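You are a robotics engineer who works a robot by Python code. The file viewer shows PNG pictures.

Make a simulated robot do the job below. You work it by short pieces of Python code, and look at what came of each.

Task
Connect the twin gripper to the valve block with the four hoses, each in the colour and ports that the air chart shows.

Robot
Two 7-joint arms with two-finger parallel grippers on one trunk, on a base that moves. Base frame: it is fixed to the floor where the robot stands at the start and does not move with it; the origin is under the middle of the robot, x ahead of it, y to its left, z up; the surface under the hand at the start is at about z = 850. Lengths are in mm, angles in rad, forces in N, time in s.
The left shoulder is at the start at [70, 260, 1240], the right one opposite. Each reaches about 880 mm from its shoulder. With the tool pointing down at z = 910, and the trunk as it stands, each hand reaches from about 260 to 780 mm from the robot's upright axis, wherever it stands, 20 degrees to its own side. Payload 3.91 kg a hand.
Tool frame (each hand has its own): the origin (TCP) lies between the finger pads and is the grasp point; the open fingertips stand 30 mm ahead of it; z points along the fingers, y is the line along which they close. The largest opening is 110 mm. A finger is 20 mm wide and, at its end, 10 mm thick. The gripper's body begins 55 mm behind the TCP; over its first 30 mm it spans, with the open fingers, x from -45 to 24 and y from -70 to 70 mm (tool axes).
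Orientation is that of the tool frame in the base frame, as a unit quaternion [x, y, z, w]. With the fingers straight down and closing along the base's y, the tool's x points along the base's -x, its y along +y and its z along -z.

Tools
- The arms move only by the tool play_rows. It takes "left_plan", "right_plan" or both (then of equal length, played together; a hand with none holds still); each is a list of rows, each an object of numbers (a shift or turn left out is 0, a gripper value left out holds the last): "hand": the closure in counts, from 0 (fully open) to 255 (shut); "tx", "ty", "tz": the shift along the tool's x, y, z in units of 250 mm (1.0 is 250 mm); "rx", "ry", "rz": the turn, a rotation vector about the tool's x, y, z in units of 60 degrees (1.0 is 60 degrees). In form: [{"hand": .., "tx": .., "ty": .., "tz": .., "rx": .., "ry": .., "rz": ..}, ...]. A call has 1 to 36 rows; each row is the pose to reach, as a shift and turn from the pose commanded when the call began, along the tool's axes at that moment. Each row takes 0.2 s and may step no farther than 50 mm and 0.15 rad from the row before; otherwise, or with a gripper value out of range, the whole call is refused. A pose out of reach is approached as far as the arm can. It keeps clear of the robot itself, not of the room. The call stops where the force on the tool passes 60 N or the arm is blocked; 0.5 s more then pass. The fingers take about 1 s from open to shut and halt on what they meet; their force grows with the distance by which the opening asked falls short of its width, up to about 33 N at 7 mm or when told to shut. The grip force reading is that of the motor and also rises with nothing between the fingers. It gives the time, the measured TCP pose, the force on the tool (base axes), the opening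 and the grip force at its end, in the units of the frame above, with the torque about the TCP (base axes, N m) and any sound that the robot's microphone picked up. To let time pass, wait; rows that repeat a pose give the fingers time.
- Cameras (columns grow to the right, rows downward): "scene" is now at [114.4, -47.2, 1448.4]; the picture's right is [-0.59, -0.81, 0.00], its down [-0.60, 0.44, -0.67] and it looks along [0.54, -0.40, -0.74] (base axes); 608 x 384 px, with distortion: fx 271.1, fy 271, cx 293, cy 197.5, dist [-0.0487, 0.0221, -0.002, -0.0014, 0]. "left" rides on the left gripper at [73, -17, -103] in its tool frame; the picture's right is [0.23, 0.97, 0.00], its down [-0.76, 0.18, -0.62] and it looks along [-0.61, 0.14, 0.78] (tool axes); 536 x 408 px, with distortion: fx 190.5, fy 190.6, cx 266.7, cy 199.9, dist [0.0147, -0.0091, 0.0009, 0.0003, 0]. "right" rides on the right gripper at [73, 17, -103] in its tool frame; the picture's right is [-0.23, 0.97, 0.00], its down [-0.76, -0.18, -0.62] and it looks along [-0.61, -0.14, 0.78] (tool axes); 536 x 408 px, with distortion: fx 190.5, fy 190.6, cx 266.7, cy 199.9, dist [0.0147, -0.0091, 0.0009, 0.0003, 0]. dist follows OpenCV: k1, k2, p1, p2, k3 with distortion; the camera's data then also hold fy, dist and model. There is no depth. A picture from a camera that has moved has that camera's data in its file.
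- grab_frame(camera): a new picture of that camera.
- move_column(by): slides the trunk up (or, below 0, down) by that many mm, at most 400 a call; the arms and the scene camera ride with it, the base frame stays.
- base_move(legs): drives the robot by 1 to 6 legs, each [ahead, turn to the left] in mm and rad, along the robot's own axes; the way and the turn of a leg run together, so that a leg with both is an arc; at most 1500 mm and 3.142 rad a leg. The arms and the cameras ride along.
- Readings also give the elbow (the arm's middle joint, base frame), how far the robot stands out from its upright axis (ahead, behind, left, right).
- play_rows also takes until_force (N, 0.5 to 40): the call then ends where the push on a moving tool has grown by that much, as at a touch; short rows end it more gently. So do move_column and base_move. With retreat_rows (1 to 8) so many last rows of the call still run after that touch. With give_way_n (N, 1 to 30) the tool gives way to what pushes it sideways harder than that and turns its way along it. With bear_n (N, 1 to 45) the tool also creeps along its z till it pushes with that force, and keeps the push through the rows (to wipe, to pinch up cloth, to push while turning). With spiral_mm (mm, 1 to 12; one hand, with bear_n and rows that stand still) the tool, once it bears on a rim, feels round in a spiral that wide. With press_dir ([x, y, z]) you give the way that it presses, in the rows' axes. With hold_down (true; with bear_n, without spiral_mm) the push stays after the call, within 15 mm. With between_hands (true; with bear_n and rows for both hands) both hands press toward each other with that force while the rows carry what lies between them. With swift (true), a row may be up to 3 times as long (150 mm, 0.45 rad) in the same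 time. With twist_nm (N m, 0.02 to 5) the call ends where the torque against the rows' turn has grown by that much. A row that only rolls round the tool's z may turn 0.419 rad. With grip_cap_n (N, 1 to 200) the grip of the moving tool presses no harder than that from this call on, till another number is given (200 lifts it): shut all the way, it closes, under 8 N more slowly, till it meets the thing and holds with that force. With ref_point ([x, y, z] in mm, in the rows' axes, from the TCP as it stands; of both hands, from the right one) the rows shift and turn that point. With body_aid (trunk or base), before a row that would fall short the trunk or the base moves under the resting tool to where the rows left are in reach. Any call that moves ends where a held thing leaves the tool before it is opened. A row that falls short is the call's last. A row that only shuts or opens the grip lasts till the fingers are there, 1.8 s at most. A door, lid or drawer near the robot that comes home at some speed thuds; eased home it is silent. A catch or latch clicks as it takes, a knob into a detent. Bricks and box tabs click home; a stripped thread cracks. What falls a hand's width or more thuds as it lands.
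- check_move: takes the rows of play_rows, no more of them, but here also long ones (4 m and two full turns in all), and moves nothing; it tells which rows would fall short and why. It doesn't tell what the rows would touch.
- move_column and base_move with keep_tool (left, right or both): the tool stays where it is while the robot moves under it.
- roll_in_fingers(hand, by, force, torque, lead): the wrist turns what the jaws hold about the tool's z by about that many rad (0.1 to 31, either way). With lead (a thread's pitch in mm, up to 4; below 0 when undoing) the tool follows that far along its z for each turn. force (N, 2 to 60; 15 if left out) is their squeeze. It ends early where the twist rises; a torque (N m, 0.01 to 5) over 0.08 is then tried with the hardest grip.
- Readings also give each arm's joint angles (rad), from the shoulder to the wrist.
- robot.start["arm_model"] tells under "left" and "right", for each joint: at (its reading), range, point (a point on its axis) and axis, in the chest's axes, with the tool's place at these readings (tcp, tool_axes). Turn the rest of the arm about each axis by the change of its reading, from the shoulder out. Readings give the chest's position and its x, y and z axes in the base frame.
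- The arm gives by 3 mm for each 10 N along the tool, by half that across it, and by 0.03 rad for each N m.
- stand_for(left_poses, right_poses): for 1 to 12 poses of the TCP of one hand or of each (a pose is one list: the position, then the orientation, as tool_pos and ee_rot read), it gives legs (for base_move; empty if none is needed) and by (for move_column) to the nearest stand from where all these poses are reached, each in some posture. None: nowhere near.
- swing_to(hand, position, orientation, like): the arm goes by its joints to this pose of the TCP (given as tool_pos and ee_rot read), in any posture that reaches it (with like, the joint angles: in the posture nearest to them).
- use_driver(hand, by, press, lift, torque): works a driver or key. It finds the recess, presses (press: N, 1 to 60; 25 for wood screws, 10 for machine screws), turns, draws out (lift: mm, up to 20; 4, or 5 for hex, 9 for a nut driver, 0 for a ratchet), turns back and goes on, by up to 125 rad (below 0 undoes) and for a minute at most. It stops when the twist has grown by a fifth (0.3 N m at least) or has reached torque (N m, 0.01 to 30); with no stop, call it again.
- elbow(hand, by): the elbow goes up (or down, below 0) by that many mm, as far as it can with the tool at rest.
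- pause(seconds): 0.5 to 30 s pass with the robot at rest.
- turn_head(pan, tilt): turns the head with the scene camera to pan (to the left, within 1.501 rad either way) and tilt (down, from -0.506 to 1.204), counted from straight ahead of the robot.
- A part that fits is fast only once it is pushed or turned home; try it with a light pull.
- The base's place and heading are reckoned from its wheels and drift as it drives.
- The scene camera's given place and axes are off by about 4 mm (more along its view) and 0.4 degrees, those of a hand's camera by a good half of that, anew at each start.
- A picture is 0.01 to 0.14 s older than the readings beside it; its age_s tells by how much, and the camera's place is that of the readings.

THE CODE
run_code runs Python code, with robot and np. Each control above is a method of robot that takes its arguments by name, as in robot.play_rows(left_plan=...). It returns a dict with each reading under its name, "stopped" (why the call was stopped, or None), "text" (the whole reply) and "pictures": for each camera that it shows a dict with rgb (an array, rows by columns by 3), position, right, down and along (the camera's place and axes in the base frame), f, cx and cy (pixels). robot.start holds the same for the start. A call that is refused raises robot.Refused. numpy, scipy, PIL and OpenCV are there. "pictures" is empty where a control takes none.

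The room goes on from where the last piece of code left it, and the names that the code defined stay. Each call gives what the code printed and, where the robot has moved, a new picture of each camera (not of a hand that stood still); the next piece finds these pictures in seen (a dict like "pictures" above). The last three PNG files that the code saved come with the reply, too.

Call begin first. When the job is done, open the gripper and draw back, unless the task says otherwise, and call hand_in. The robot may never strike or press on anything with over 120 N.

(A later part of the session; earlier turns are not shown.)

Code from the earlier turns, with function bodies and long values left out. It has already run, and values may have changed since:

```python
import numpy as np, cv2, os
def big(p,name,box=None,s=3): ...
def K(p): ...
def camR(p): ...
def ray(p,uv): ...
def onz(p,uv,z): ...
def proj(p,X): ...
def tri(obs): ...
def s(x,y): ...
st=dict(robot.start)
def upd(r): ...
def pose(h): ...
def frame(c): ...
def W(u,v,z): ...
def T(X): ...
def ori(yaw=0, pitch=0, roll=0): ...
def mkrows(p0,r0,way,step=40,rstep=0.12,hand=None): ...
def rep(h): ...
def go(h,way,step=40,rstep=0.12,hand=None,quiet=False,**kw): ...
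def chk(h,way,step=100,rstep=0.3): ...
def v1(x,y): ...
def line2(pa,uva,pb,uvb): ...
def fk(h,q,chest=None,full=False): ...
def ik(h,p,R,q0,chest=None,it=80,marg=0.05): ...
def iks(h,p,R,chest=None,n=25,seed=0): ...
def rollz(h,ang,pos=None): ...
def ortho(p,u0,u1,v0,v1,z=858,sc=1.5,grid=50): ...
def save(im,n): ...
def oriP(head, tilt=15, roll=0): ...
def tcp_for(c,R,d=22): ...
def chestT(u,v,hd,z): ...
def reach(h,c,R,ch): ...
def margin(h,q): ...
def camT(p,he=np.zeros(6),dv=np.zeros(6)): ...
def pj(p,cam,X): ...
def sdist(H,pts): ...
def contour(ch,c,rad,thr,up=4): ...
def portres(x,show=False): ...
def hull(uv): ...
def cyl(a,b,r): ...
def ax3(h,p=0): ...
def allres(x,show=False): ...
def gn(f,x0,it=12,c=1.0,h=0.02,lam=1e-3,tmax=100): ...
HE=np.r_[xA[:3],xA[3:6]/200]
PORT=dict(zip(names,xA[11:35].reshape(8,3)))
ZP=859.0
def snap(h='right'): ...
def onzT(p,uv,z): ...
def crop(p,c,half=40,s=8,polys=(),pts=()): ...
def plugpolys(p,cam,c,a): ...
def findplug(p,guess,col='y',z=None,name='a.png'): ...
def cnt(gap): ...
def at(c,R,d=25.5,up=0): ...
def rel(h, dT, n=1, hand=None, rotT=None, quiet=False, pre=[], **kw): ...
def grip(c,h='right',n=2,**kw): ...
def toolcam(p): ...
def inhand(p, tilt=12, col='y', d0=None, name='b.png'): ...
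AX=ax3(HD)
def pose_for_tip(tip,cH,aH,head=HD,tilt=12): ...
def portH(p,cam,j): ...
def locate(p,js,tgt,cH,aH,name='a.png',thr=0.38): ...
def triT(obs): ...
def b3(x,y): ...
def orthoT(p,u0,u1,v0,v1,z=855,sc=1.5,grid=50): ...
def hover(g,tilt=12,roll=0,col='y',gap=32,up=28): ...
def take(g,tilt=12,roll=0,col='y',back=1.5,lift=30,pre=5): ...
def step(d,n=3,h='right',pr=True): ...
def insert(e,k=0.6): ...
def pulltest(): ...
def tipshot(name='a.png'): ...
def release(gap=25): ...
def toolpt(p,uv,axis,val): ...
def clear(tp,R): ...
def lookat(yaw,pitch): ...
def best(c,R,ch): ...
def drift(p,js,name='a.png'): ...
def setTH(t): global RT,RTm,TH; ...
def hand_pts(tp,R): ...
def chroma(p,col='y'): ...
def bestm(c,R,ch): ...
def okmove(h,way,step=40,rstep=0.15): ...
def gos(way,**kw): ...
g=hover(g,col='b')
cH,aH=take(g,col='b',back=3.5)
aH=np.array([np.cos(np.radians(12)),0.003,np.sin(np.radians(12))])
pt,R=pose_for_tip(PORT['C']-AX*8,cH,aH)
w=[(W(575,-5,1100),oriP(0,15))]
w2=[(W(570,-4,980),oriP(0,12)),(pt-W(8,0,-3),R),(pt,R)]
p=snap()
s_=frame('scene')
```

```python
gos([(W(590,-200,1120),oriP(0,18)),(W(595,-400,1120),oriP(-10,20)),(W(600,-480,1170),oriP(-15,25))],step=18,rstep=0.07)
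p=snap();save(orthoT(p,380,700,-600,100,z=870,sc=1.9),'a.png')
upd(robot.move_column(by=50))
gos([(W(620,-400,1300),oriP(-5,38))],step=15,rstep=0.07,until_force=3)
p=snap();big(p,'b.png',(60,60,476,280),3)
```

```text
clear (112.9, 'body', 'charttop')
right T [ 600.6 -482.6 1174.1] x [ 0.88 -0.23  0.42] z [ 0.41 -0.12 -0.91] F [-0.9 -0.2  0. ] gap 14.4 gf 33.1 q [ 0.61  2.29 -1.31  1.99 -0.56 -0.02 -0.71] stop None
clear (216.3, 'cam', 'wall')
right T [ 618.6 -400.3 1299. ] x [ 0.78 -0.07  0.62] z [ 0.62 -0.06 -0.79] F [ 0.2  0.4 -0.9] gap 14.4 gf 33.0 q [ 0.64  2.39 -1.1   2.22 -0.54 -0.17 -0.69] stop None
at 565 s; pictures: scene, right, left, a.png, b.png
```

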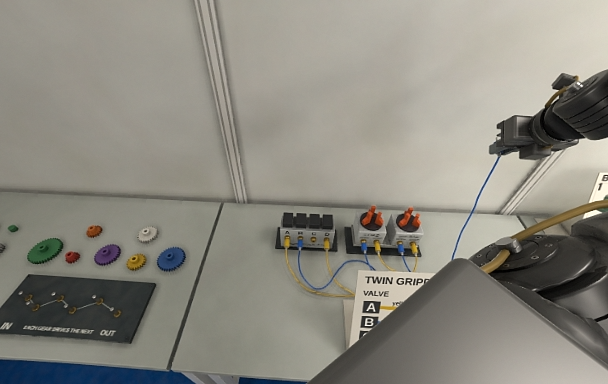

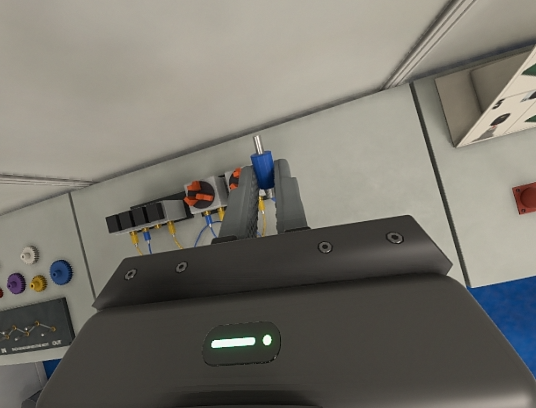

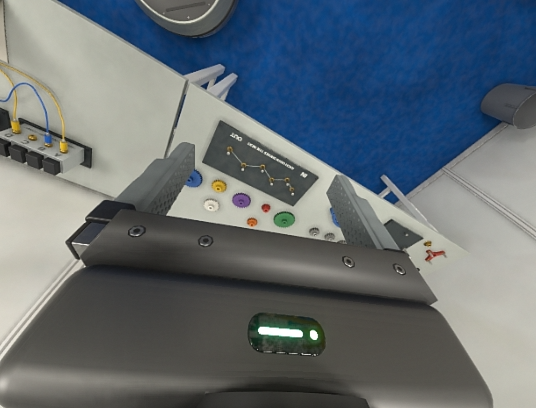

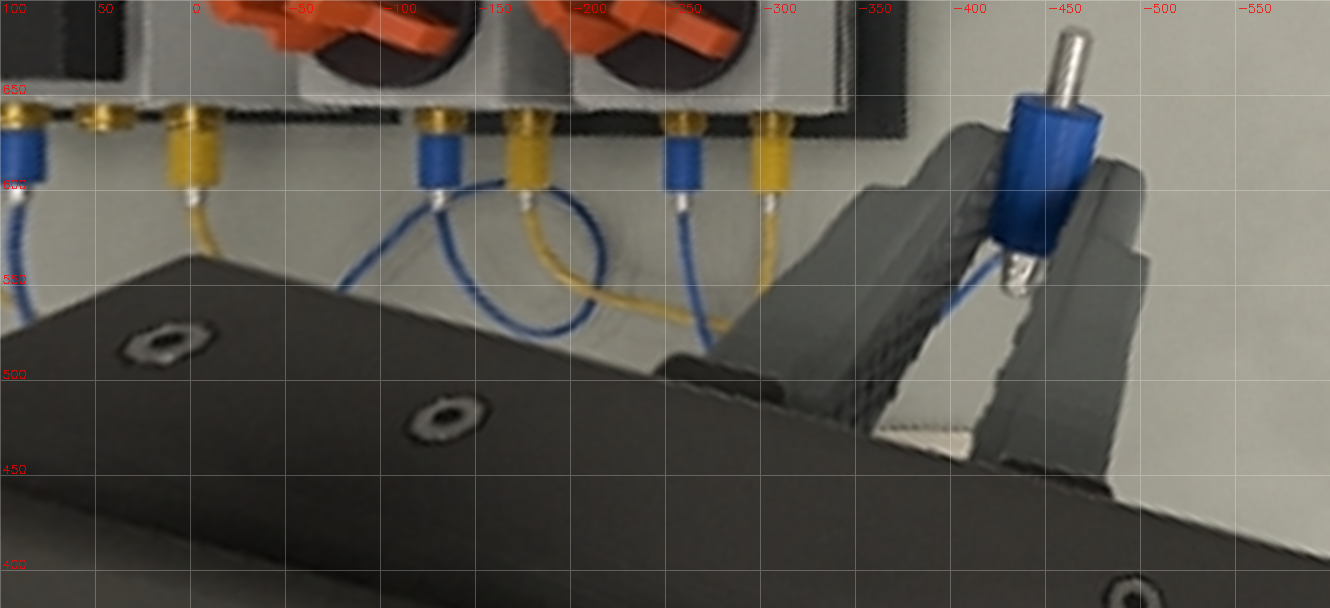

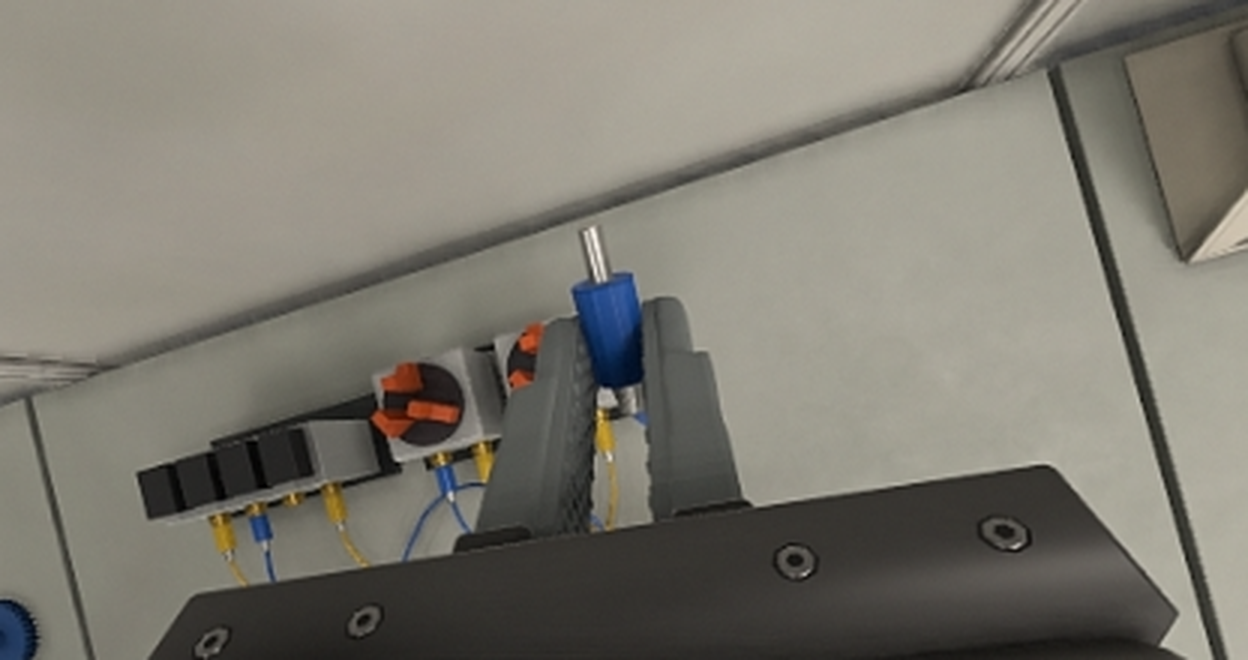

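```python
for z in(1180,1220,1260,1300,1350):
    ch=chestT(0,0,0.655,z);o=[]
    for c in[(575,-6,1000),(592,-6,911),(618,-6,911)]:
        res=None
        for mg in(0.25,0.15,0.08,0.02):
            q,ok=ik('right',at(c,oriP(0,12))[0],oriP(0,12),[-0.8,2.4,0.6,2.1,-1.0,-0.2,0.4],ch,it=100,marg=mg)
            if ok: res=(mg,q.round(2).tolist());break
        o.append(res)
    print(z,o)
w=[(W(660,-290,1320),oriP(0,30)),(W(655,-170,1300),oriP(0,25)),(W(620,-60,1200),oriP(0,18))]
print(okmove('right',w))
```

```text
1180 [(0.15, [-0.73, 2.42, 0.73, 2.25, -1.12, 0.14, 0.42]), (0.15, [-0.96, 2.42, 0.66, 2.18, -1.02, -0.08, 0.37]), (0.15, [-0.95, 2.42, 0.62, 2.09, -0.98, -0.04, 0.28])]
1220 [(0.15, [-0.83, 2.42, 0.71, 2.26, -1.09, 0.03, 0.43]), (0.08, [-1.04, 2.45, 0.59, 2.15, -0.92, -0.16, 0.36]), (0.08, [-1.04, 2.43, 0.58, 2.06, -0.91, -0.12, 0.27])]
1260 [(0.15, [-0.95, 2.42, 0.7, 2.25, -1.06, -0.08, 0.43]), (0.02, [-1.13, 2.48, 0.55, 2.11, -0.84, -0.24, 0.34]), (0.02, [-1.13, 2.46, 0.54, 2.02, -0.82, -0.18, 0.26])]
1300 [(0.08, [-1.02, 2.46, 0.6, 2.22, -0.94, -0.17, 0.43]), None, None]
1350 [(0.02, [-1.13, 2.51, 0.54, 2.16, -0.83, -0.27, 0.4]), None, None]
True
at 565 s; pictures: scene
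```

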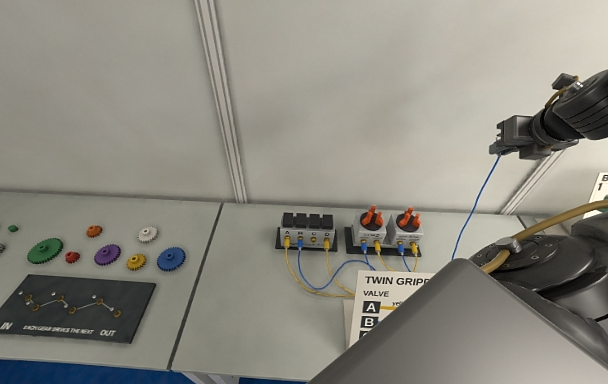

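```python
gos(w[:2],step=12,rstep=0.06,until_force=3)
s_=frame('scene');big(s_,'a.png',(230,80,520,320),3.5)
gos([w[2],(W(580,-10,1170),oriP(0,14))],step=12,rstep=0.06,until_force=3)
p=snap();save(orthoT(p,380,700,-600,100,z=870,sc=1.9),'b.png');print(st['chest position'])
```

```text
clear (153.4, 'cam', 'wall')
right T [ 657.6 -169.5 1299.6] x [0.91 0.   0.42] z [ 0.42  0.   -0.91] F [ 0.2 -0.5 -0.9] gap 14.4 gf 33.6 q [-0.15  2.32 -0.08  2.21 -0.85 -0.   -0.09] stop None
clear (158.6, 'body', 'charttop')
right T [ 578.    -7.3 1170.1] x [ 0.97 -0.    0.24] z [ 0.24 -0.   -0.97] F [ 0.   0.2 -0.7] gap 14.4 gf 32.7 q [-0.92  2.47  0.58  2.24 -0.96 -0.13  0.44] stop None
[0.7, -0.3, 1413.8]
at 585 s; pictures: scene, right, a.png, b.png
```

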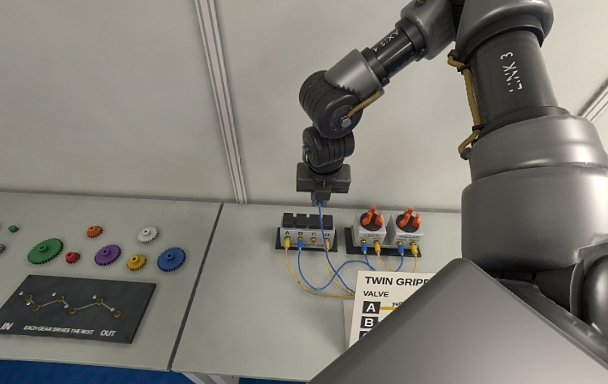

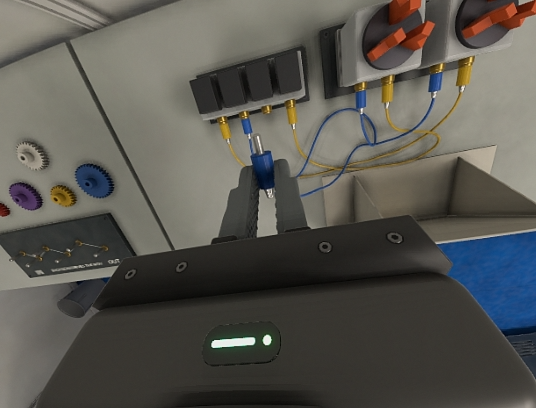

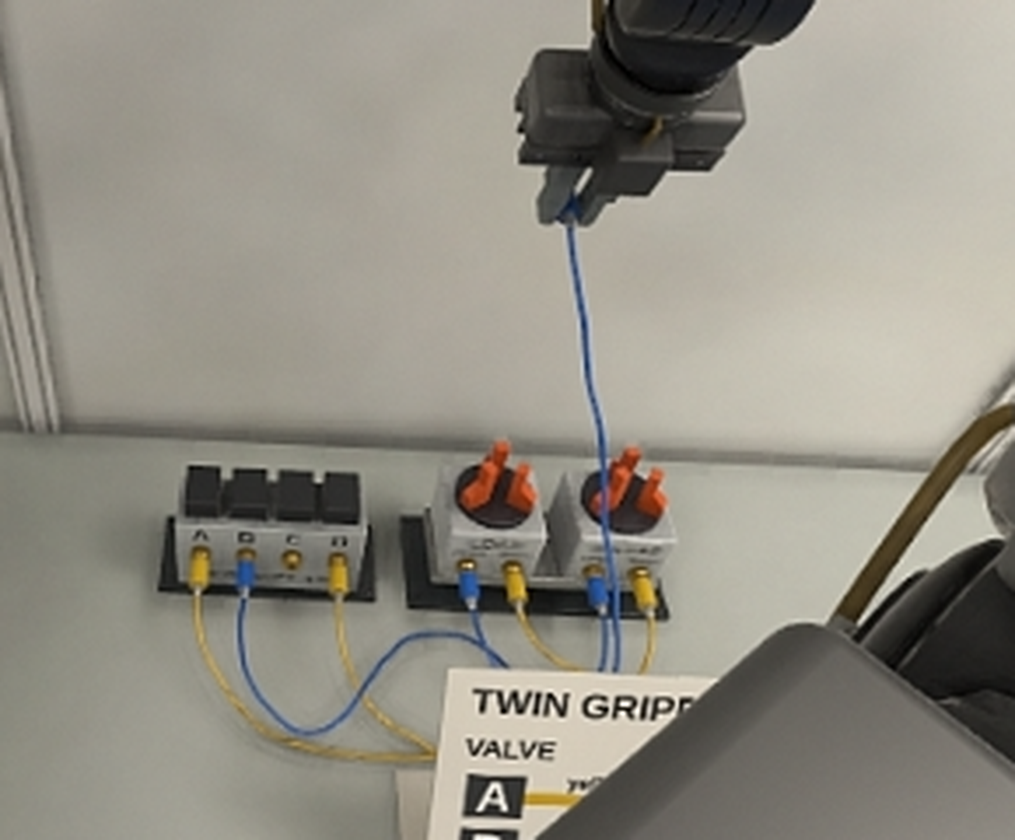

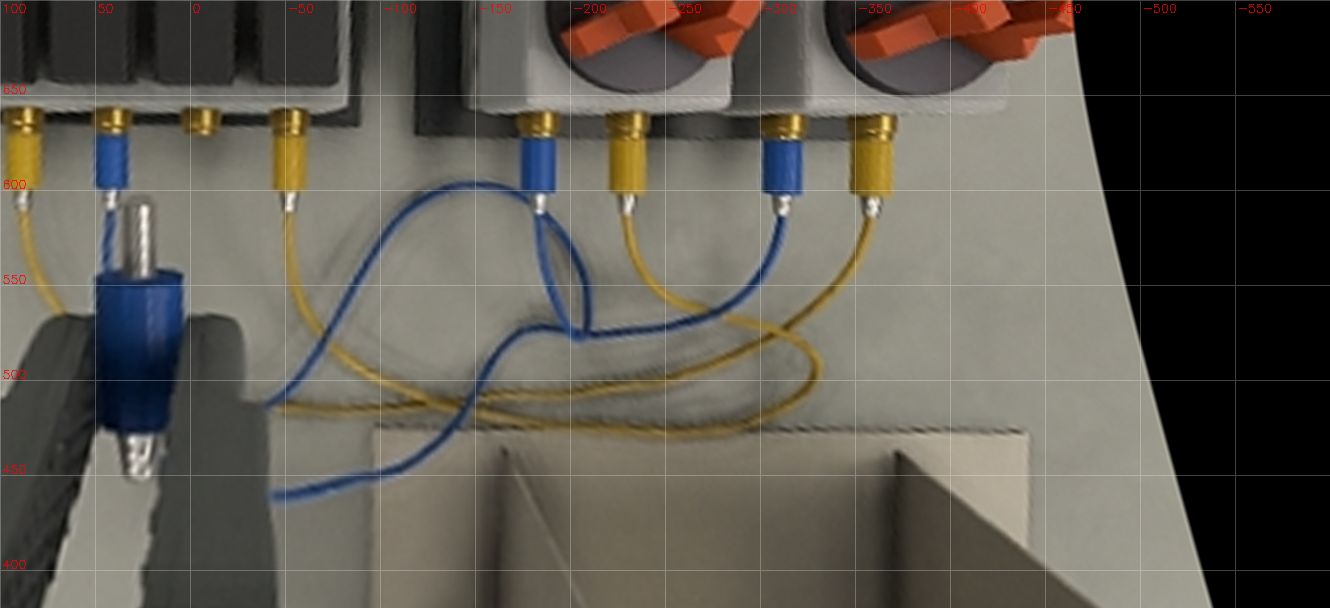

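```python
upd(robot.move_column(by=-100));rep('right')
upd(robot.move_column(by=-95,until_force=5));rep('right');print(st['chest position'],T(st['left_tool_pos']))
pt,R=pose_for_tip(PORT['C']-AX*8+[0,-1.5,0],cH,aH)
assert okmove('right',[(pt-W(6,0,-3),R),(pt,R),(pt+W(28,0,0),R)])
gos([(pt-W(6,0,-3),R),(pt,R)],step=10,until_force=4)
p=snap();e,a=locate(p,['C'],'C',cH,aH)
```

```text
right T [ 577.3   -8.7 1071.2] x [ 0.97 -0.    0.24] z [ 0.24 -0.   -0.97] F [ 0.3 -0.2  0.1] gap 14.4 gf 32.8 q [-0.92  2.46  0.59  2.24 -0.97 -0.13  0.44] stop None
right T [577.6  -8.5 974.3] x [ 0.97 -0.    0.24] z [ 0.24  0.   -0.97] F [-0.1 -0.6  0.3] gap 14.4 gf 33.2 q [-0.92  2.47  0.59  2.24 -0.97 -0.13  0.44] stop None
[0.4, 1.1, 1217.9] [ 148.35  550.93 1193.6 ]
clear (51.4, 'body', 'coil')
right T [585.3  -5.8 935.6] x [ 0.98 -0.01  0.21] z [ 0.21 -0.01 -0.98] F [-0.4 -0.3 -0.4] gap 14.4 gf 33.1 q [-1.02  2.46  0.57  2.16 -0.91 -0.16  0.38] stop None
cam corr [ 1.3   1.5  -3.33  0.03 -0.05 -0.  ] | port-tip [6.14 0.26 1.94] axis [ 1.   -0.01  0.  ] n 1
at 596 s; pictures: scene, right, left, a.png
```

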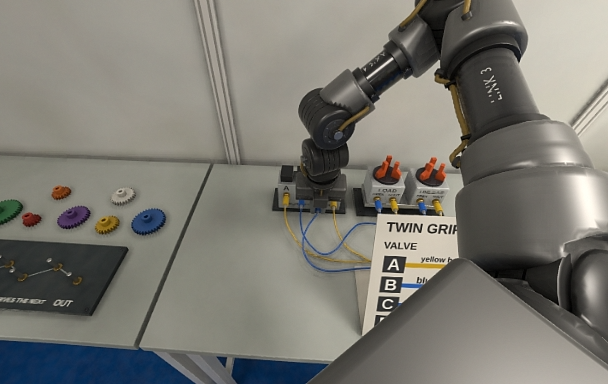

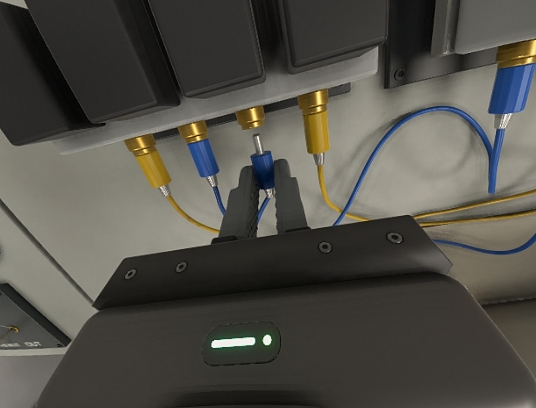

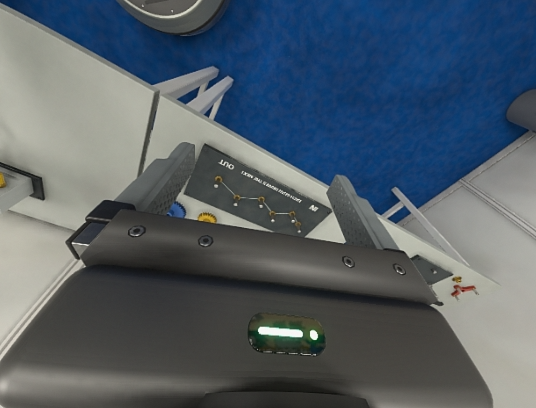

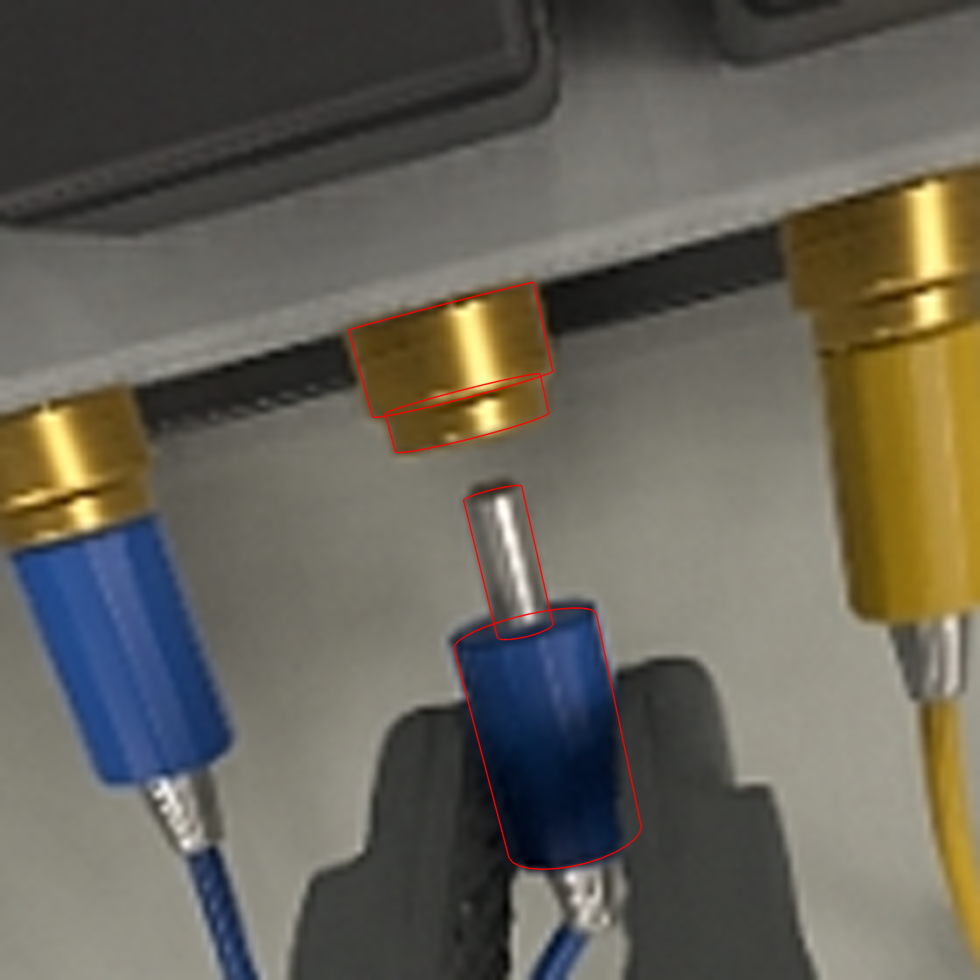

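```python
e[2]=0.2
ok=insert(e,0.8);print(ok)
if ok: ok=pulltest();print(ok)
tipshot()
```

```text
cmd -0.7 dep -1.5 [-0.   0.2 -0.5] 
cmd 0.6 dep -0.5 [0.1 0.1 0.5] 
cmd 1.9 dep -0.3 [-0.3 -0.4 -0.4] 
cmd 3.2 dep 1.8 [-2.4  0.9 -2.4] 
cmd 4.5 dep 2.1 [-3.5 -0.4 -1.3] 
cmd 5.8 dep 4.3 [-3.   0.2 -0.5] 
cmd 7.1 dep 5.8 [-3.2  0.4 -0.7] 
cmd 8.4 dep 6.3 [-5.  -0.9 -0.7] 
cmd 9.7 dep 6.4 [-5.4  0.9 -0.6] 
cmd 11.0 dep 7.9 [-7.   0.6 -0.9] 
cmd 12.3 dep 8.3 [-8.5  0.6 -1.1] 
cmd 13.6 dep 8.6 [-11.2  -1.    1. ] 
cmd 14.9 dep 10.6 [-10.2  -0.2  -0.6] 
cmd 16.2 dep 11.0 [-9.2 -1.1  1. ] ['heard: snap']
cmd 17.5 dep 12.4 [-9.   0.7 -0.6] ['heard: snap']
cmd 18.8 dep 12.5 [-11.5  -0.9  -1.3] ['heard: snap']
cmd 20.1 dep 12.5 [-16.    0.2   0.2] ['heard: snap']
True
pull [ 4.8 -0.3  0.9] moved -0.4
True
at 614 s; pictures: scene, right, a.png
```

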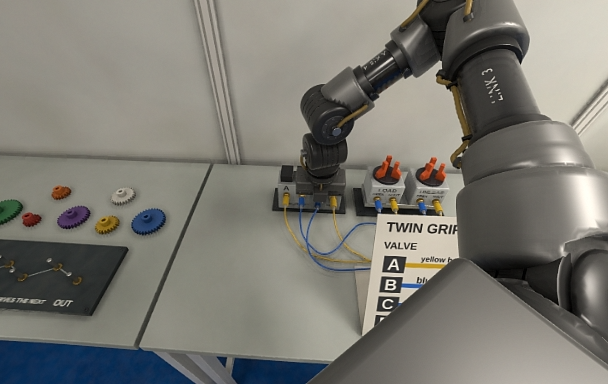

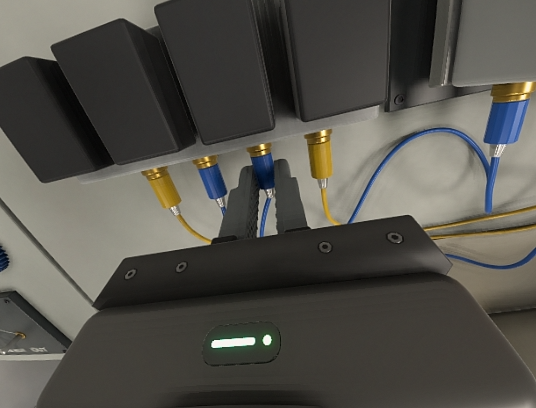

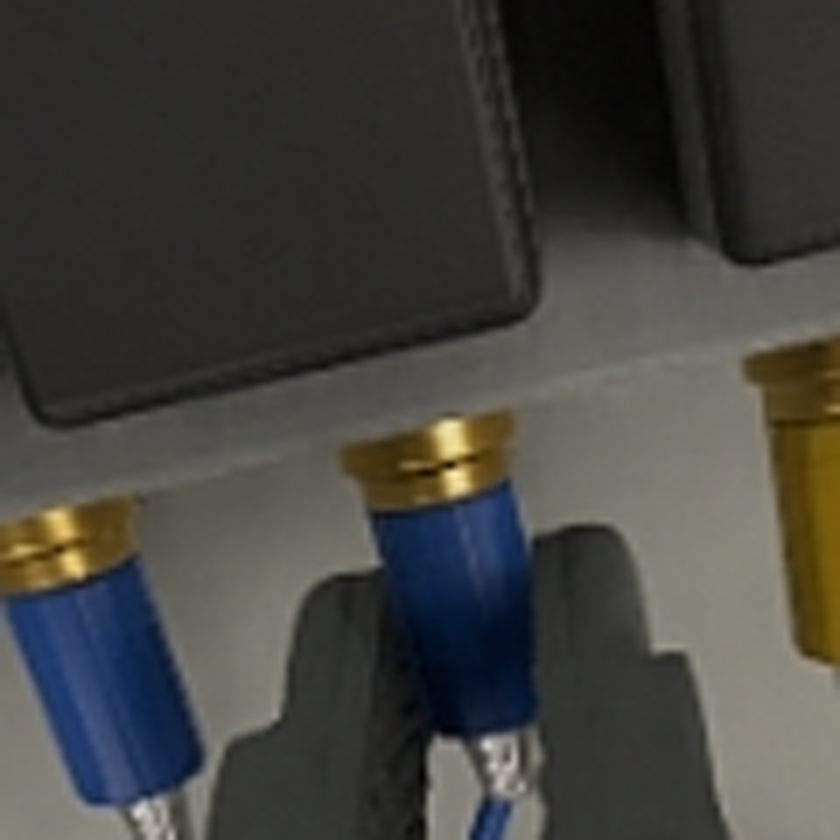

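```python
release()
gos([(W(585,-10,1010),oriP(0,14))])
pA=snap()
upd(robot.move_column(by=110))
gos([(W(590,-120,1130),oriP(0,10))],hand=0)
pB=snap()
save(orthoT(pB,400,720,-450,200,z=890,sc=2.1,grid=0),'a.png')
big(pA,'b.png',(120,40,536,240),3.2)
print(onzT(pB,pj(pB,camT(pB,HE),np.array([470.6,-98,853]))[0],853))
```

```text
right T [606.1  -6.5 935.4] x [ 0.98 -0.01  0.2 ] z [ 0.2  -0.01 -0.98] F [-0.7 -0.1  0. ] gap 25.5 gf 0.1 q [-1.02  2.45  0.56  2.09 -0.9  -0.12  0.31] stop None
right T [589.9  -7.2 979.5] x [ 0.98 -0.01  0.2 ] z [ 0.2  -0.   -0.98] F [ 0.4 -0.3  0.5] gap 25.5 gf 0.0 q [-0.91  2.44  0.59  2.18 -0.96 -0.04  0.37] stop None
clear (80.6, 'body', 'charttop')
right T [ 583.9  -10.5 1010.8] x [0.97 0.   0.24] z [ 0.24 -0.   -0.97] F [0.1 0.3 0.1] gap 25.5 gf 0.0 q [-0.82  2.45  0.6   2.24 -1.   -0.03  0.41] stop None
clear (135.4, 'body', 'charttop')
right T [ 590.9 -119.8 1129.1] x [0.98 0.   0.18] z [ 0.18 -0.   -0.98] F [-0.2 -0.2  0. ] gap 109.6 gf 0.0 q [-0.56  2.13  0.42  2.29 -1.13  0.03  0.12] stop None
[470.6 -98.  853. ]
at 623 s; pictures: scene, right, left, a.png, b.png
```

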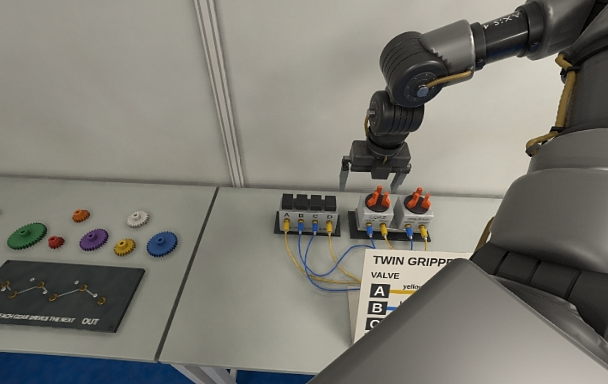

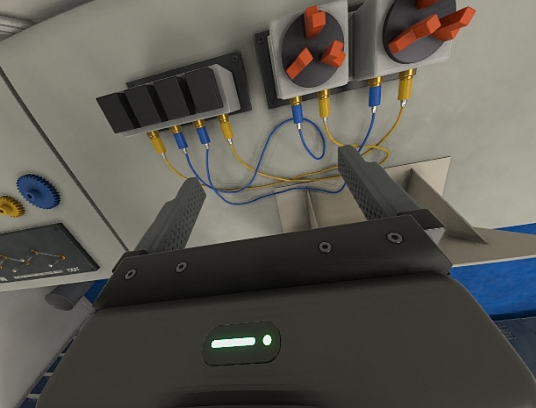

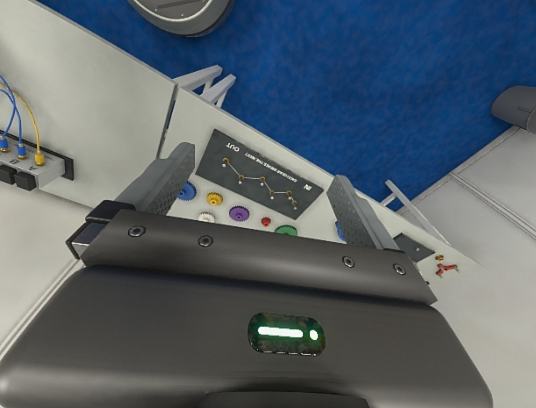

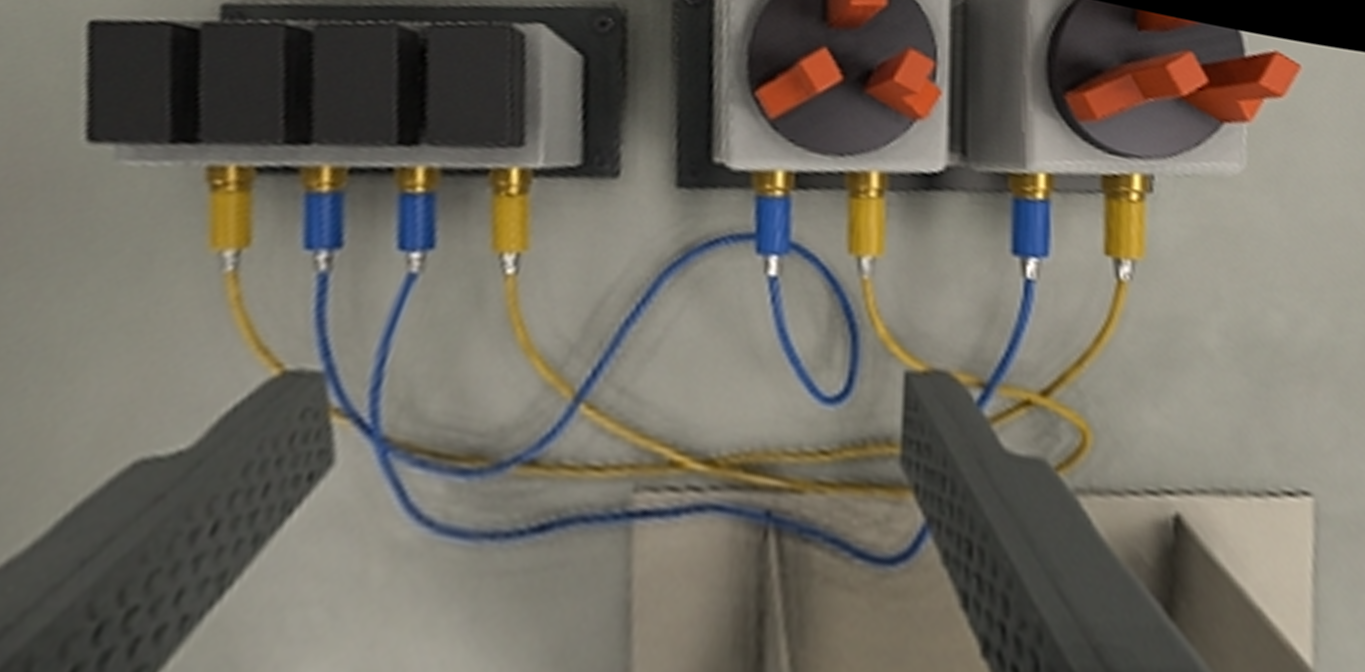

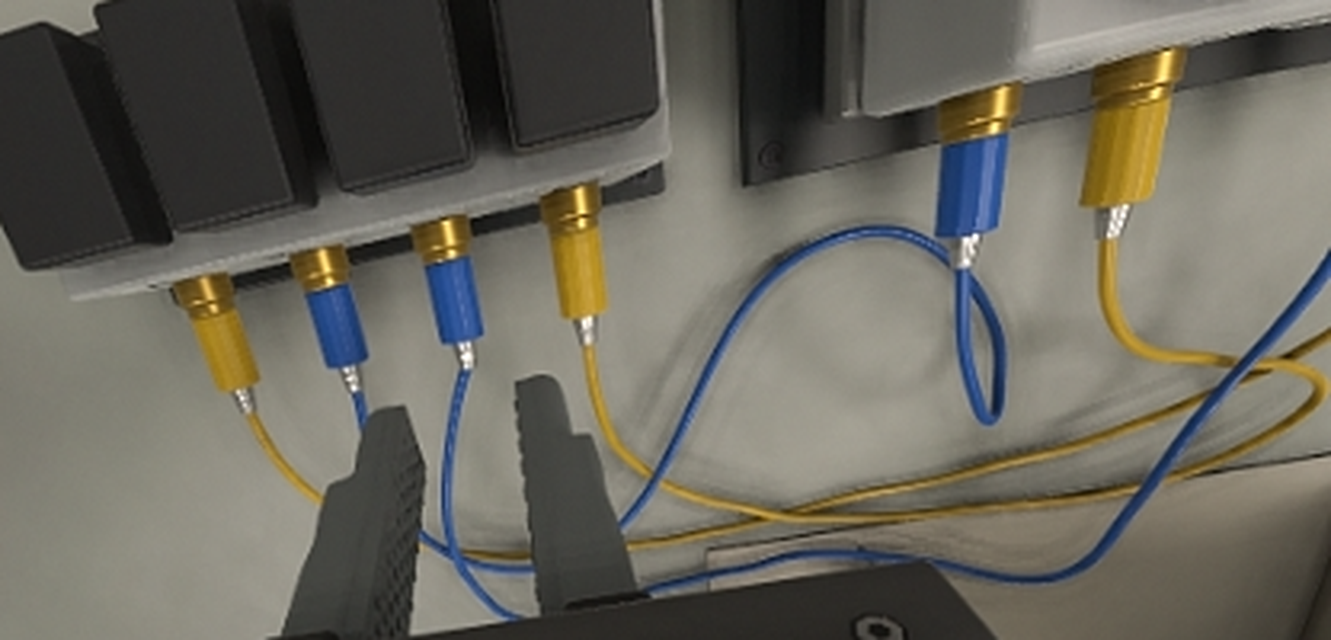

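```python
upd(robot.move_column(by=80))
gos([(W(560,-330,1260),oriP(0,12)),(W(500,-450,1290),oriP(-15,12))],hand=0)
upd(robot.pause(seconds=2))
upd(robot.turn_head(pan=-0.75,tilt=0.85))
s_=frame('scene');big(s_,'a.png',(190,130,460,310),4.5)
p=snap();save(orthoT(p,380,760,-520,200,z=890,sc=1.9,grid=0),'b.png')
print(st['left_finger_gap'],st['right_finger_gap'])
```

```text
clear (222.4, 'cam', 'wall')
right T [ 500.8 -450.8 1289.4] x [ 0.95 -0.26  0.2 ] z [ 0.2  -0.04 -0.98] F [-0.4 -0.3 -0.7] gap 109.6 gf 0.1 q [ 0.88  2.44 -1.06  2.15 -1.14  0.28 -0.69] stop None
110.0 109.6
at 630 s; pictures: scene, right, left, a.png, b.png
```

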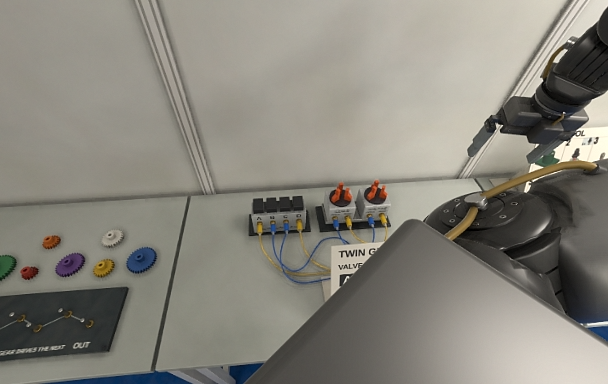

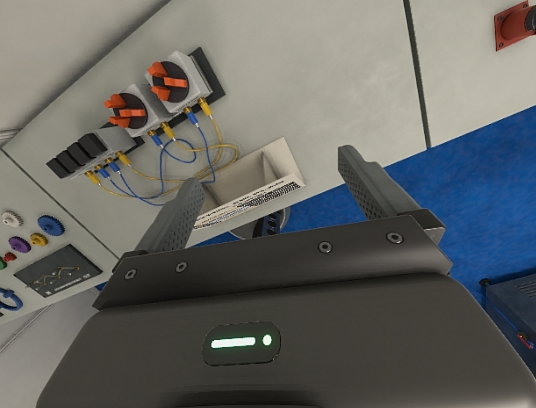

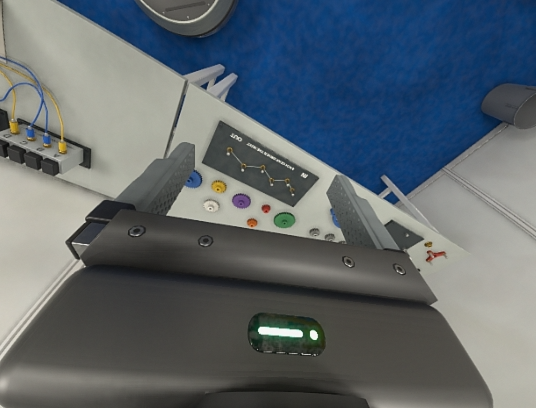

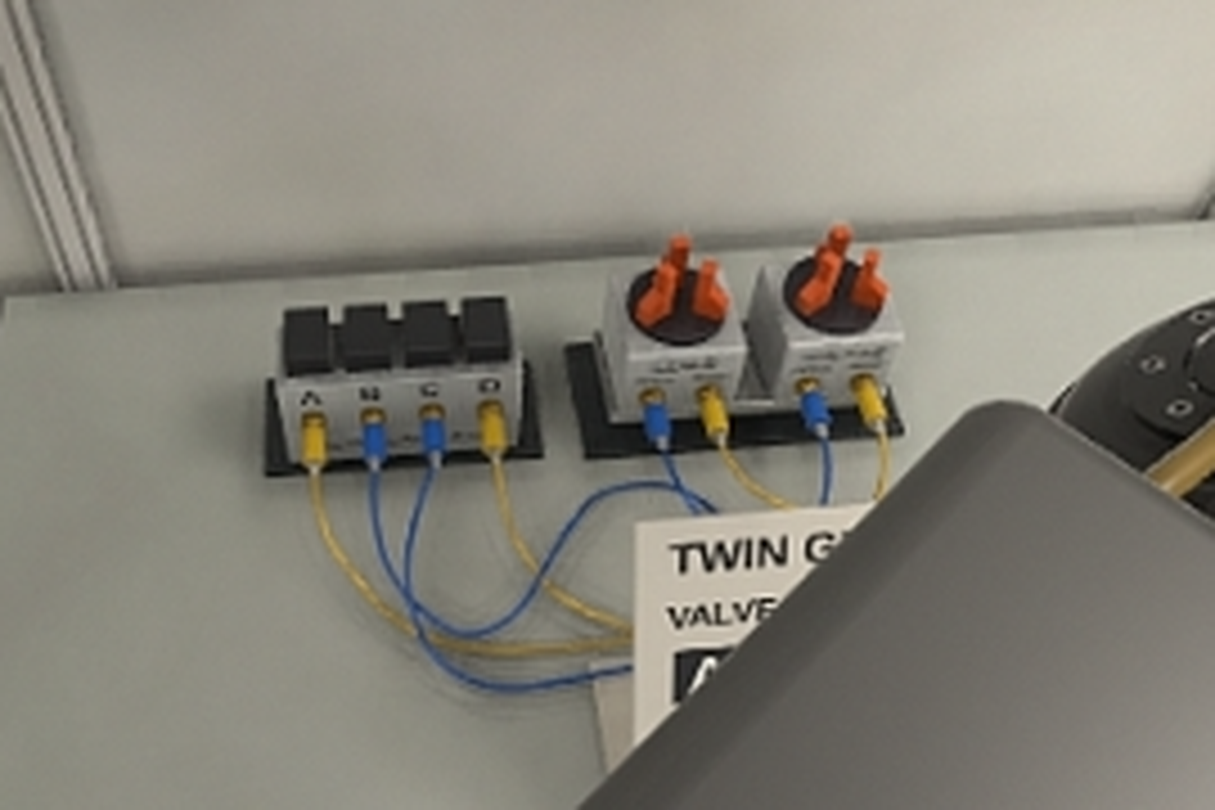

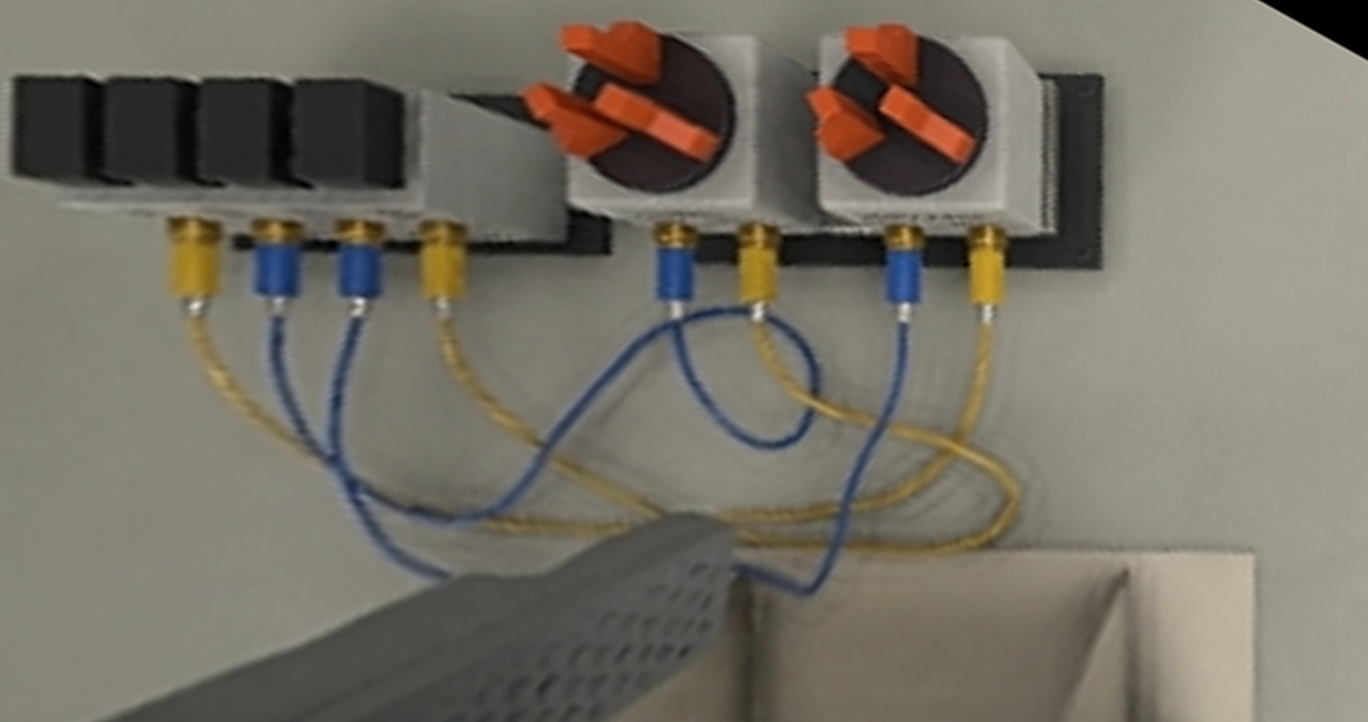

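Request:
hand_in()

```text
Handed in.
```

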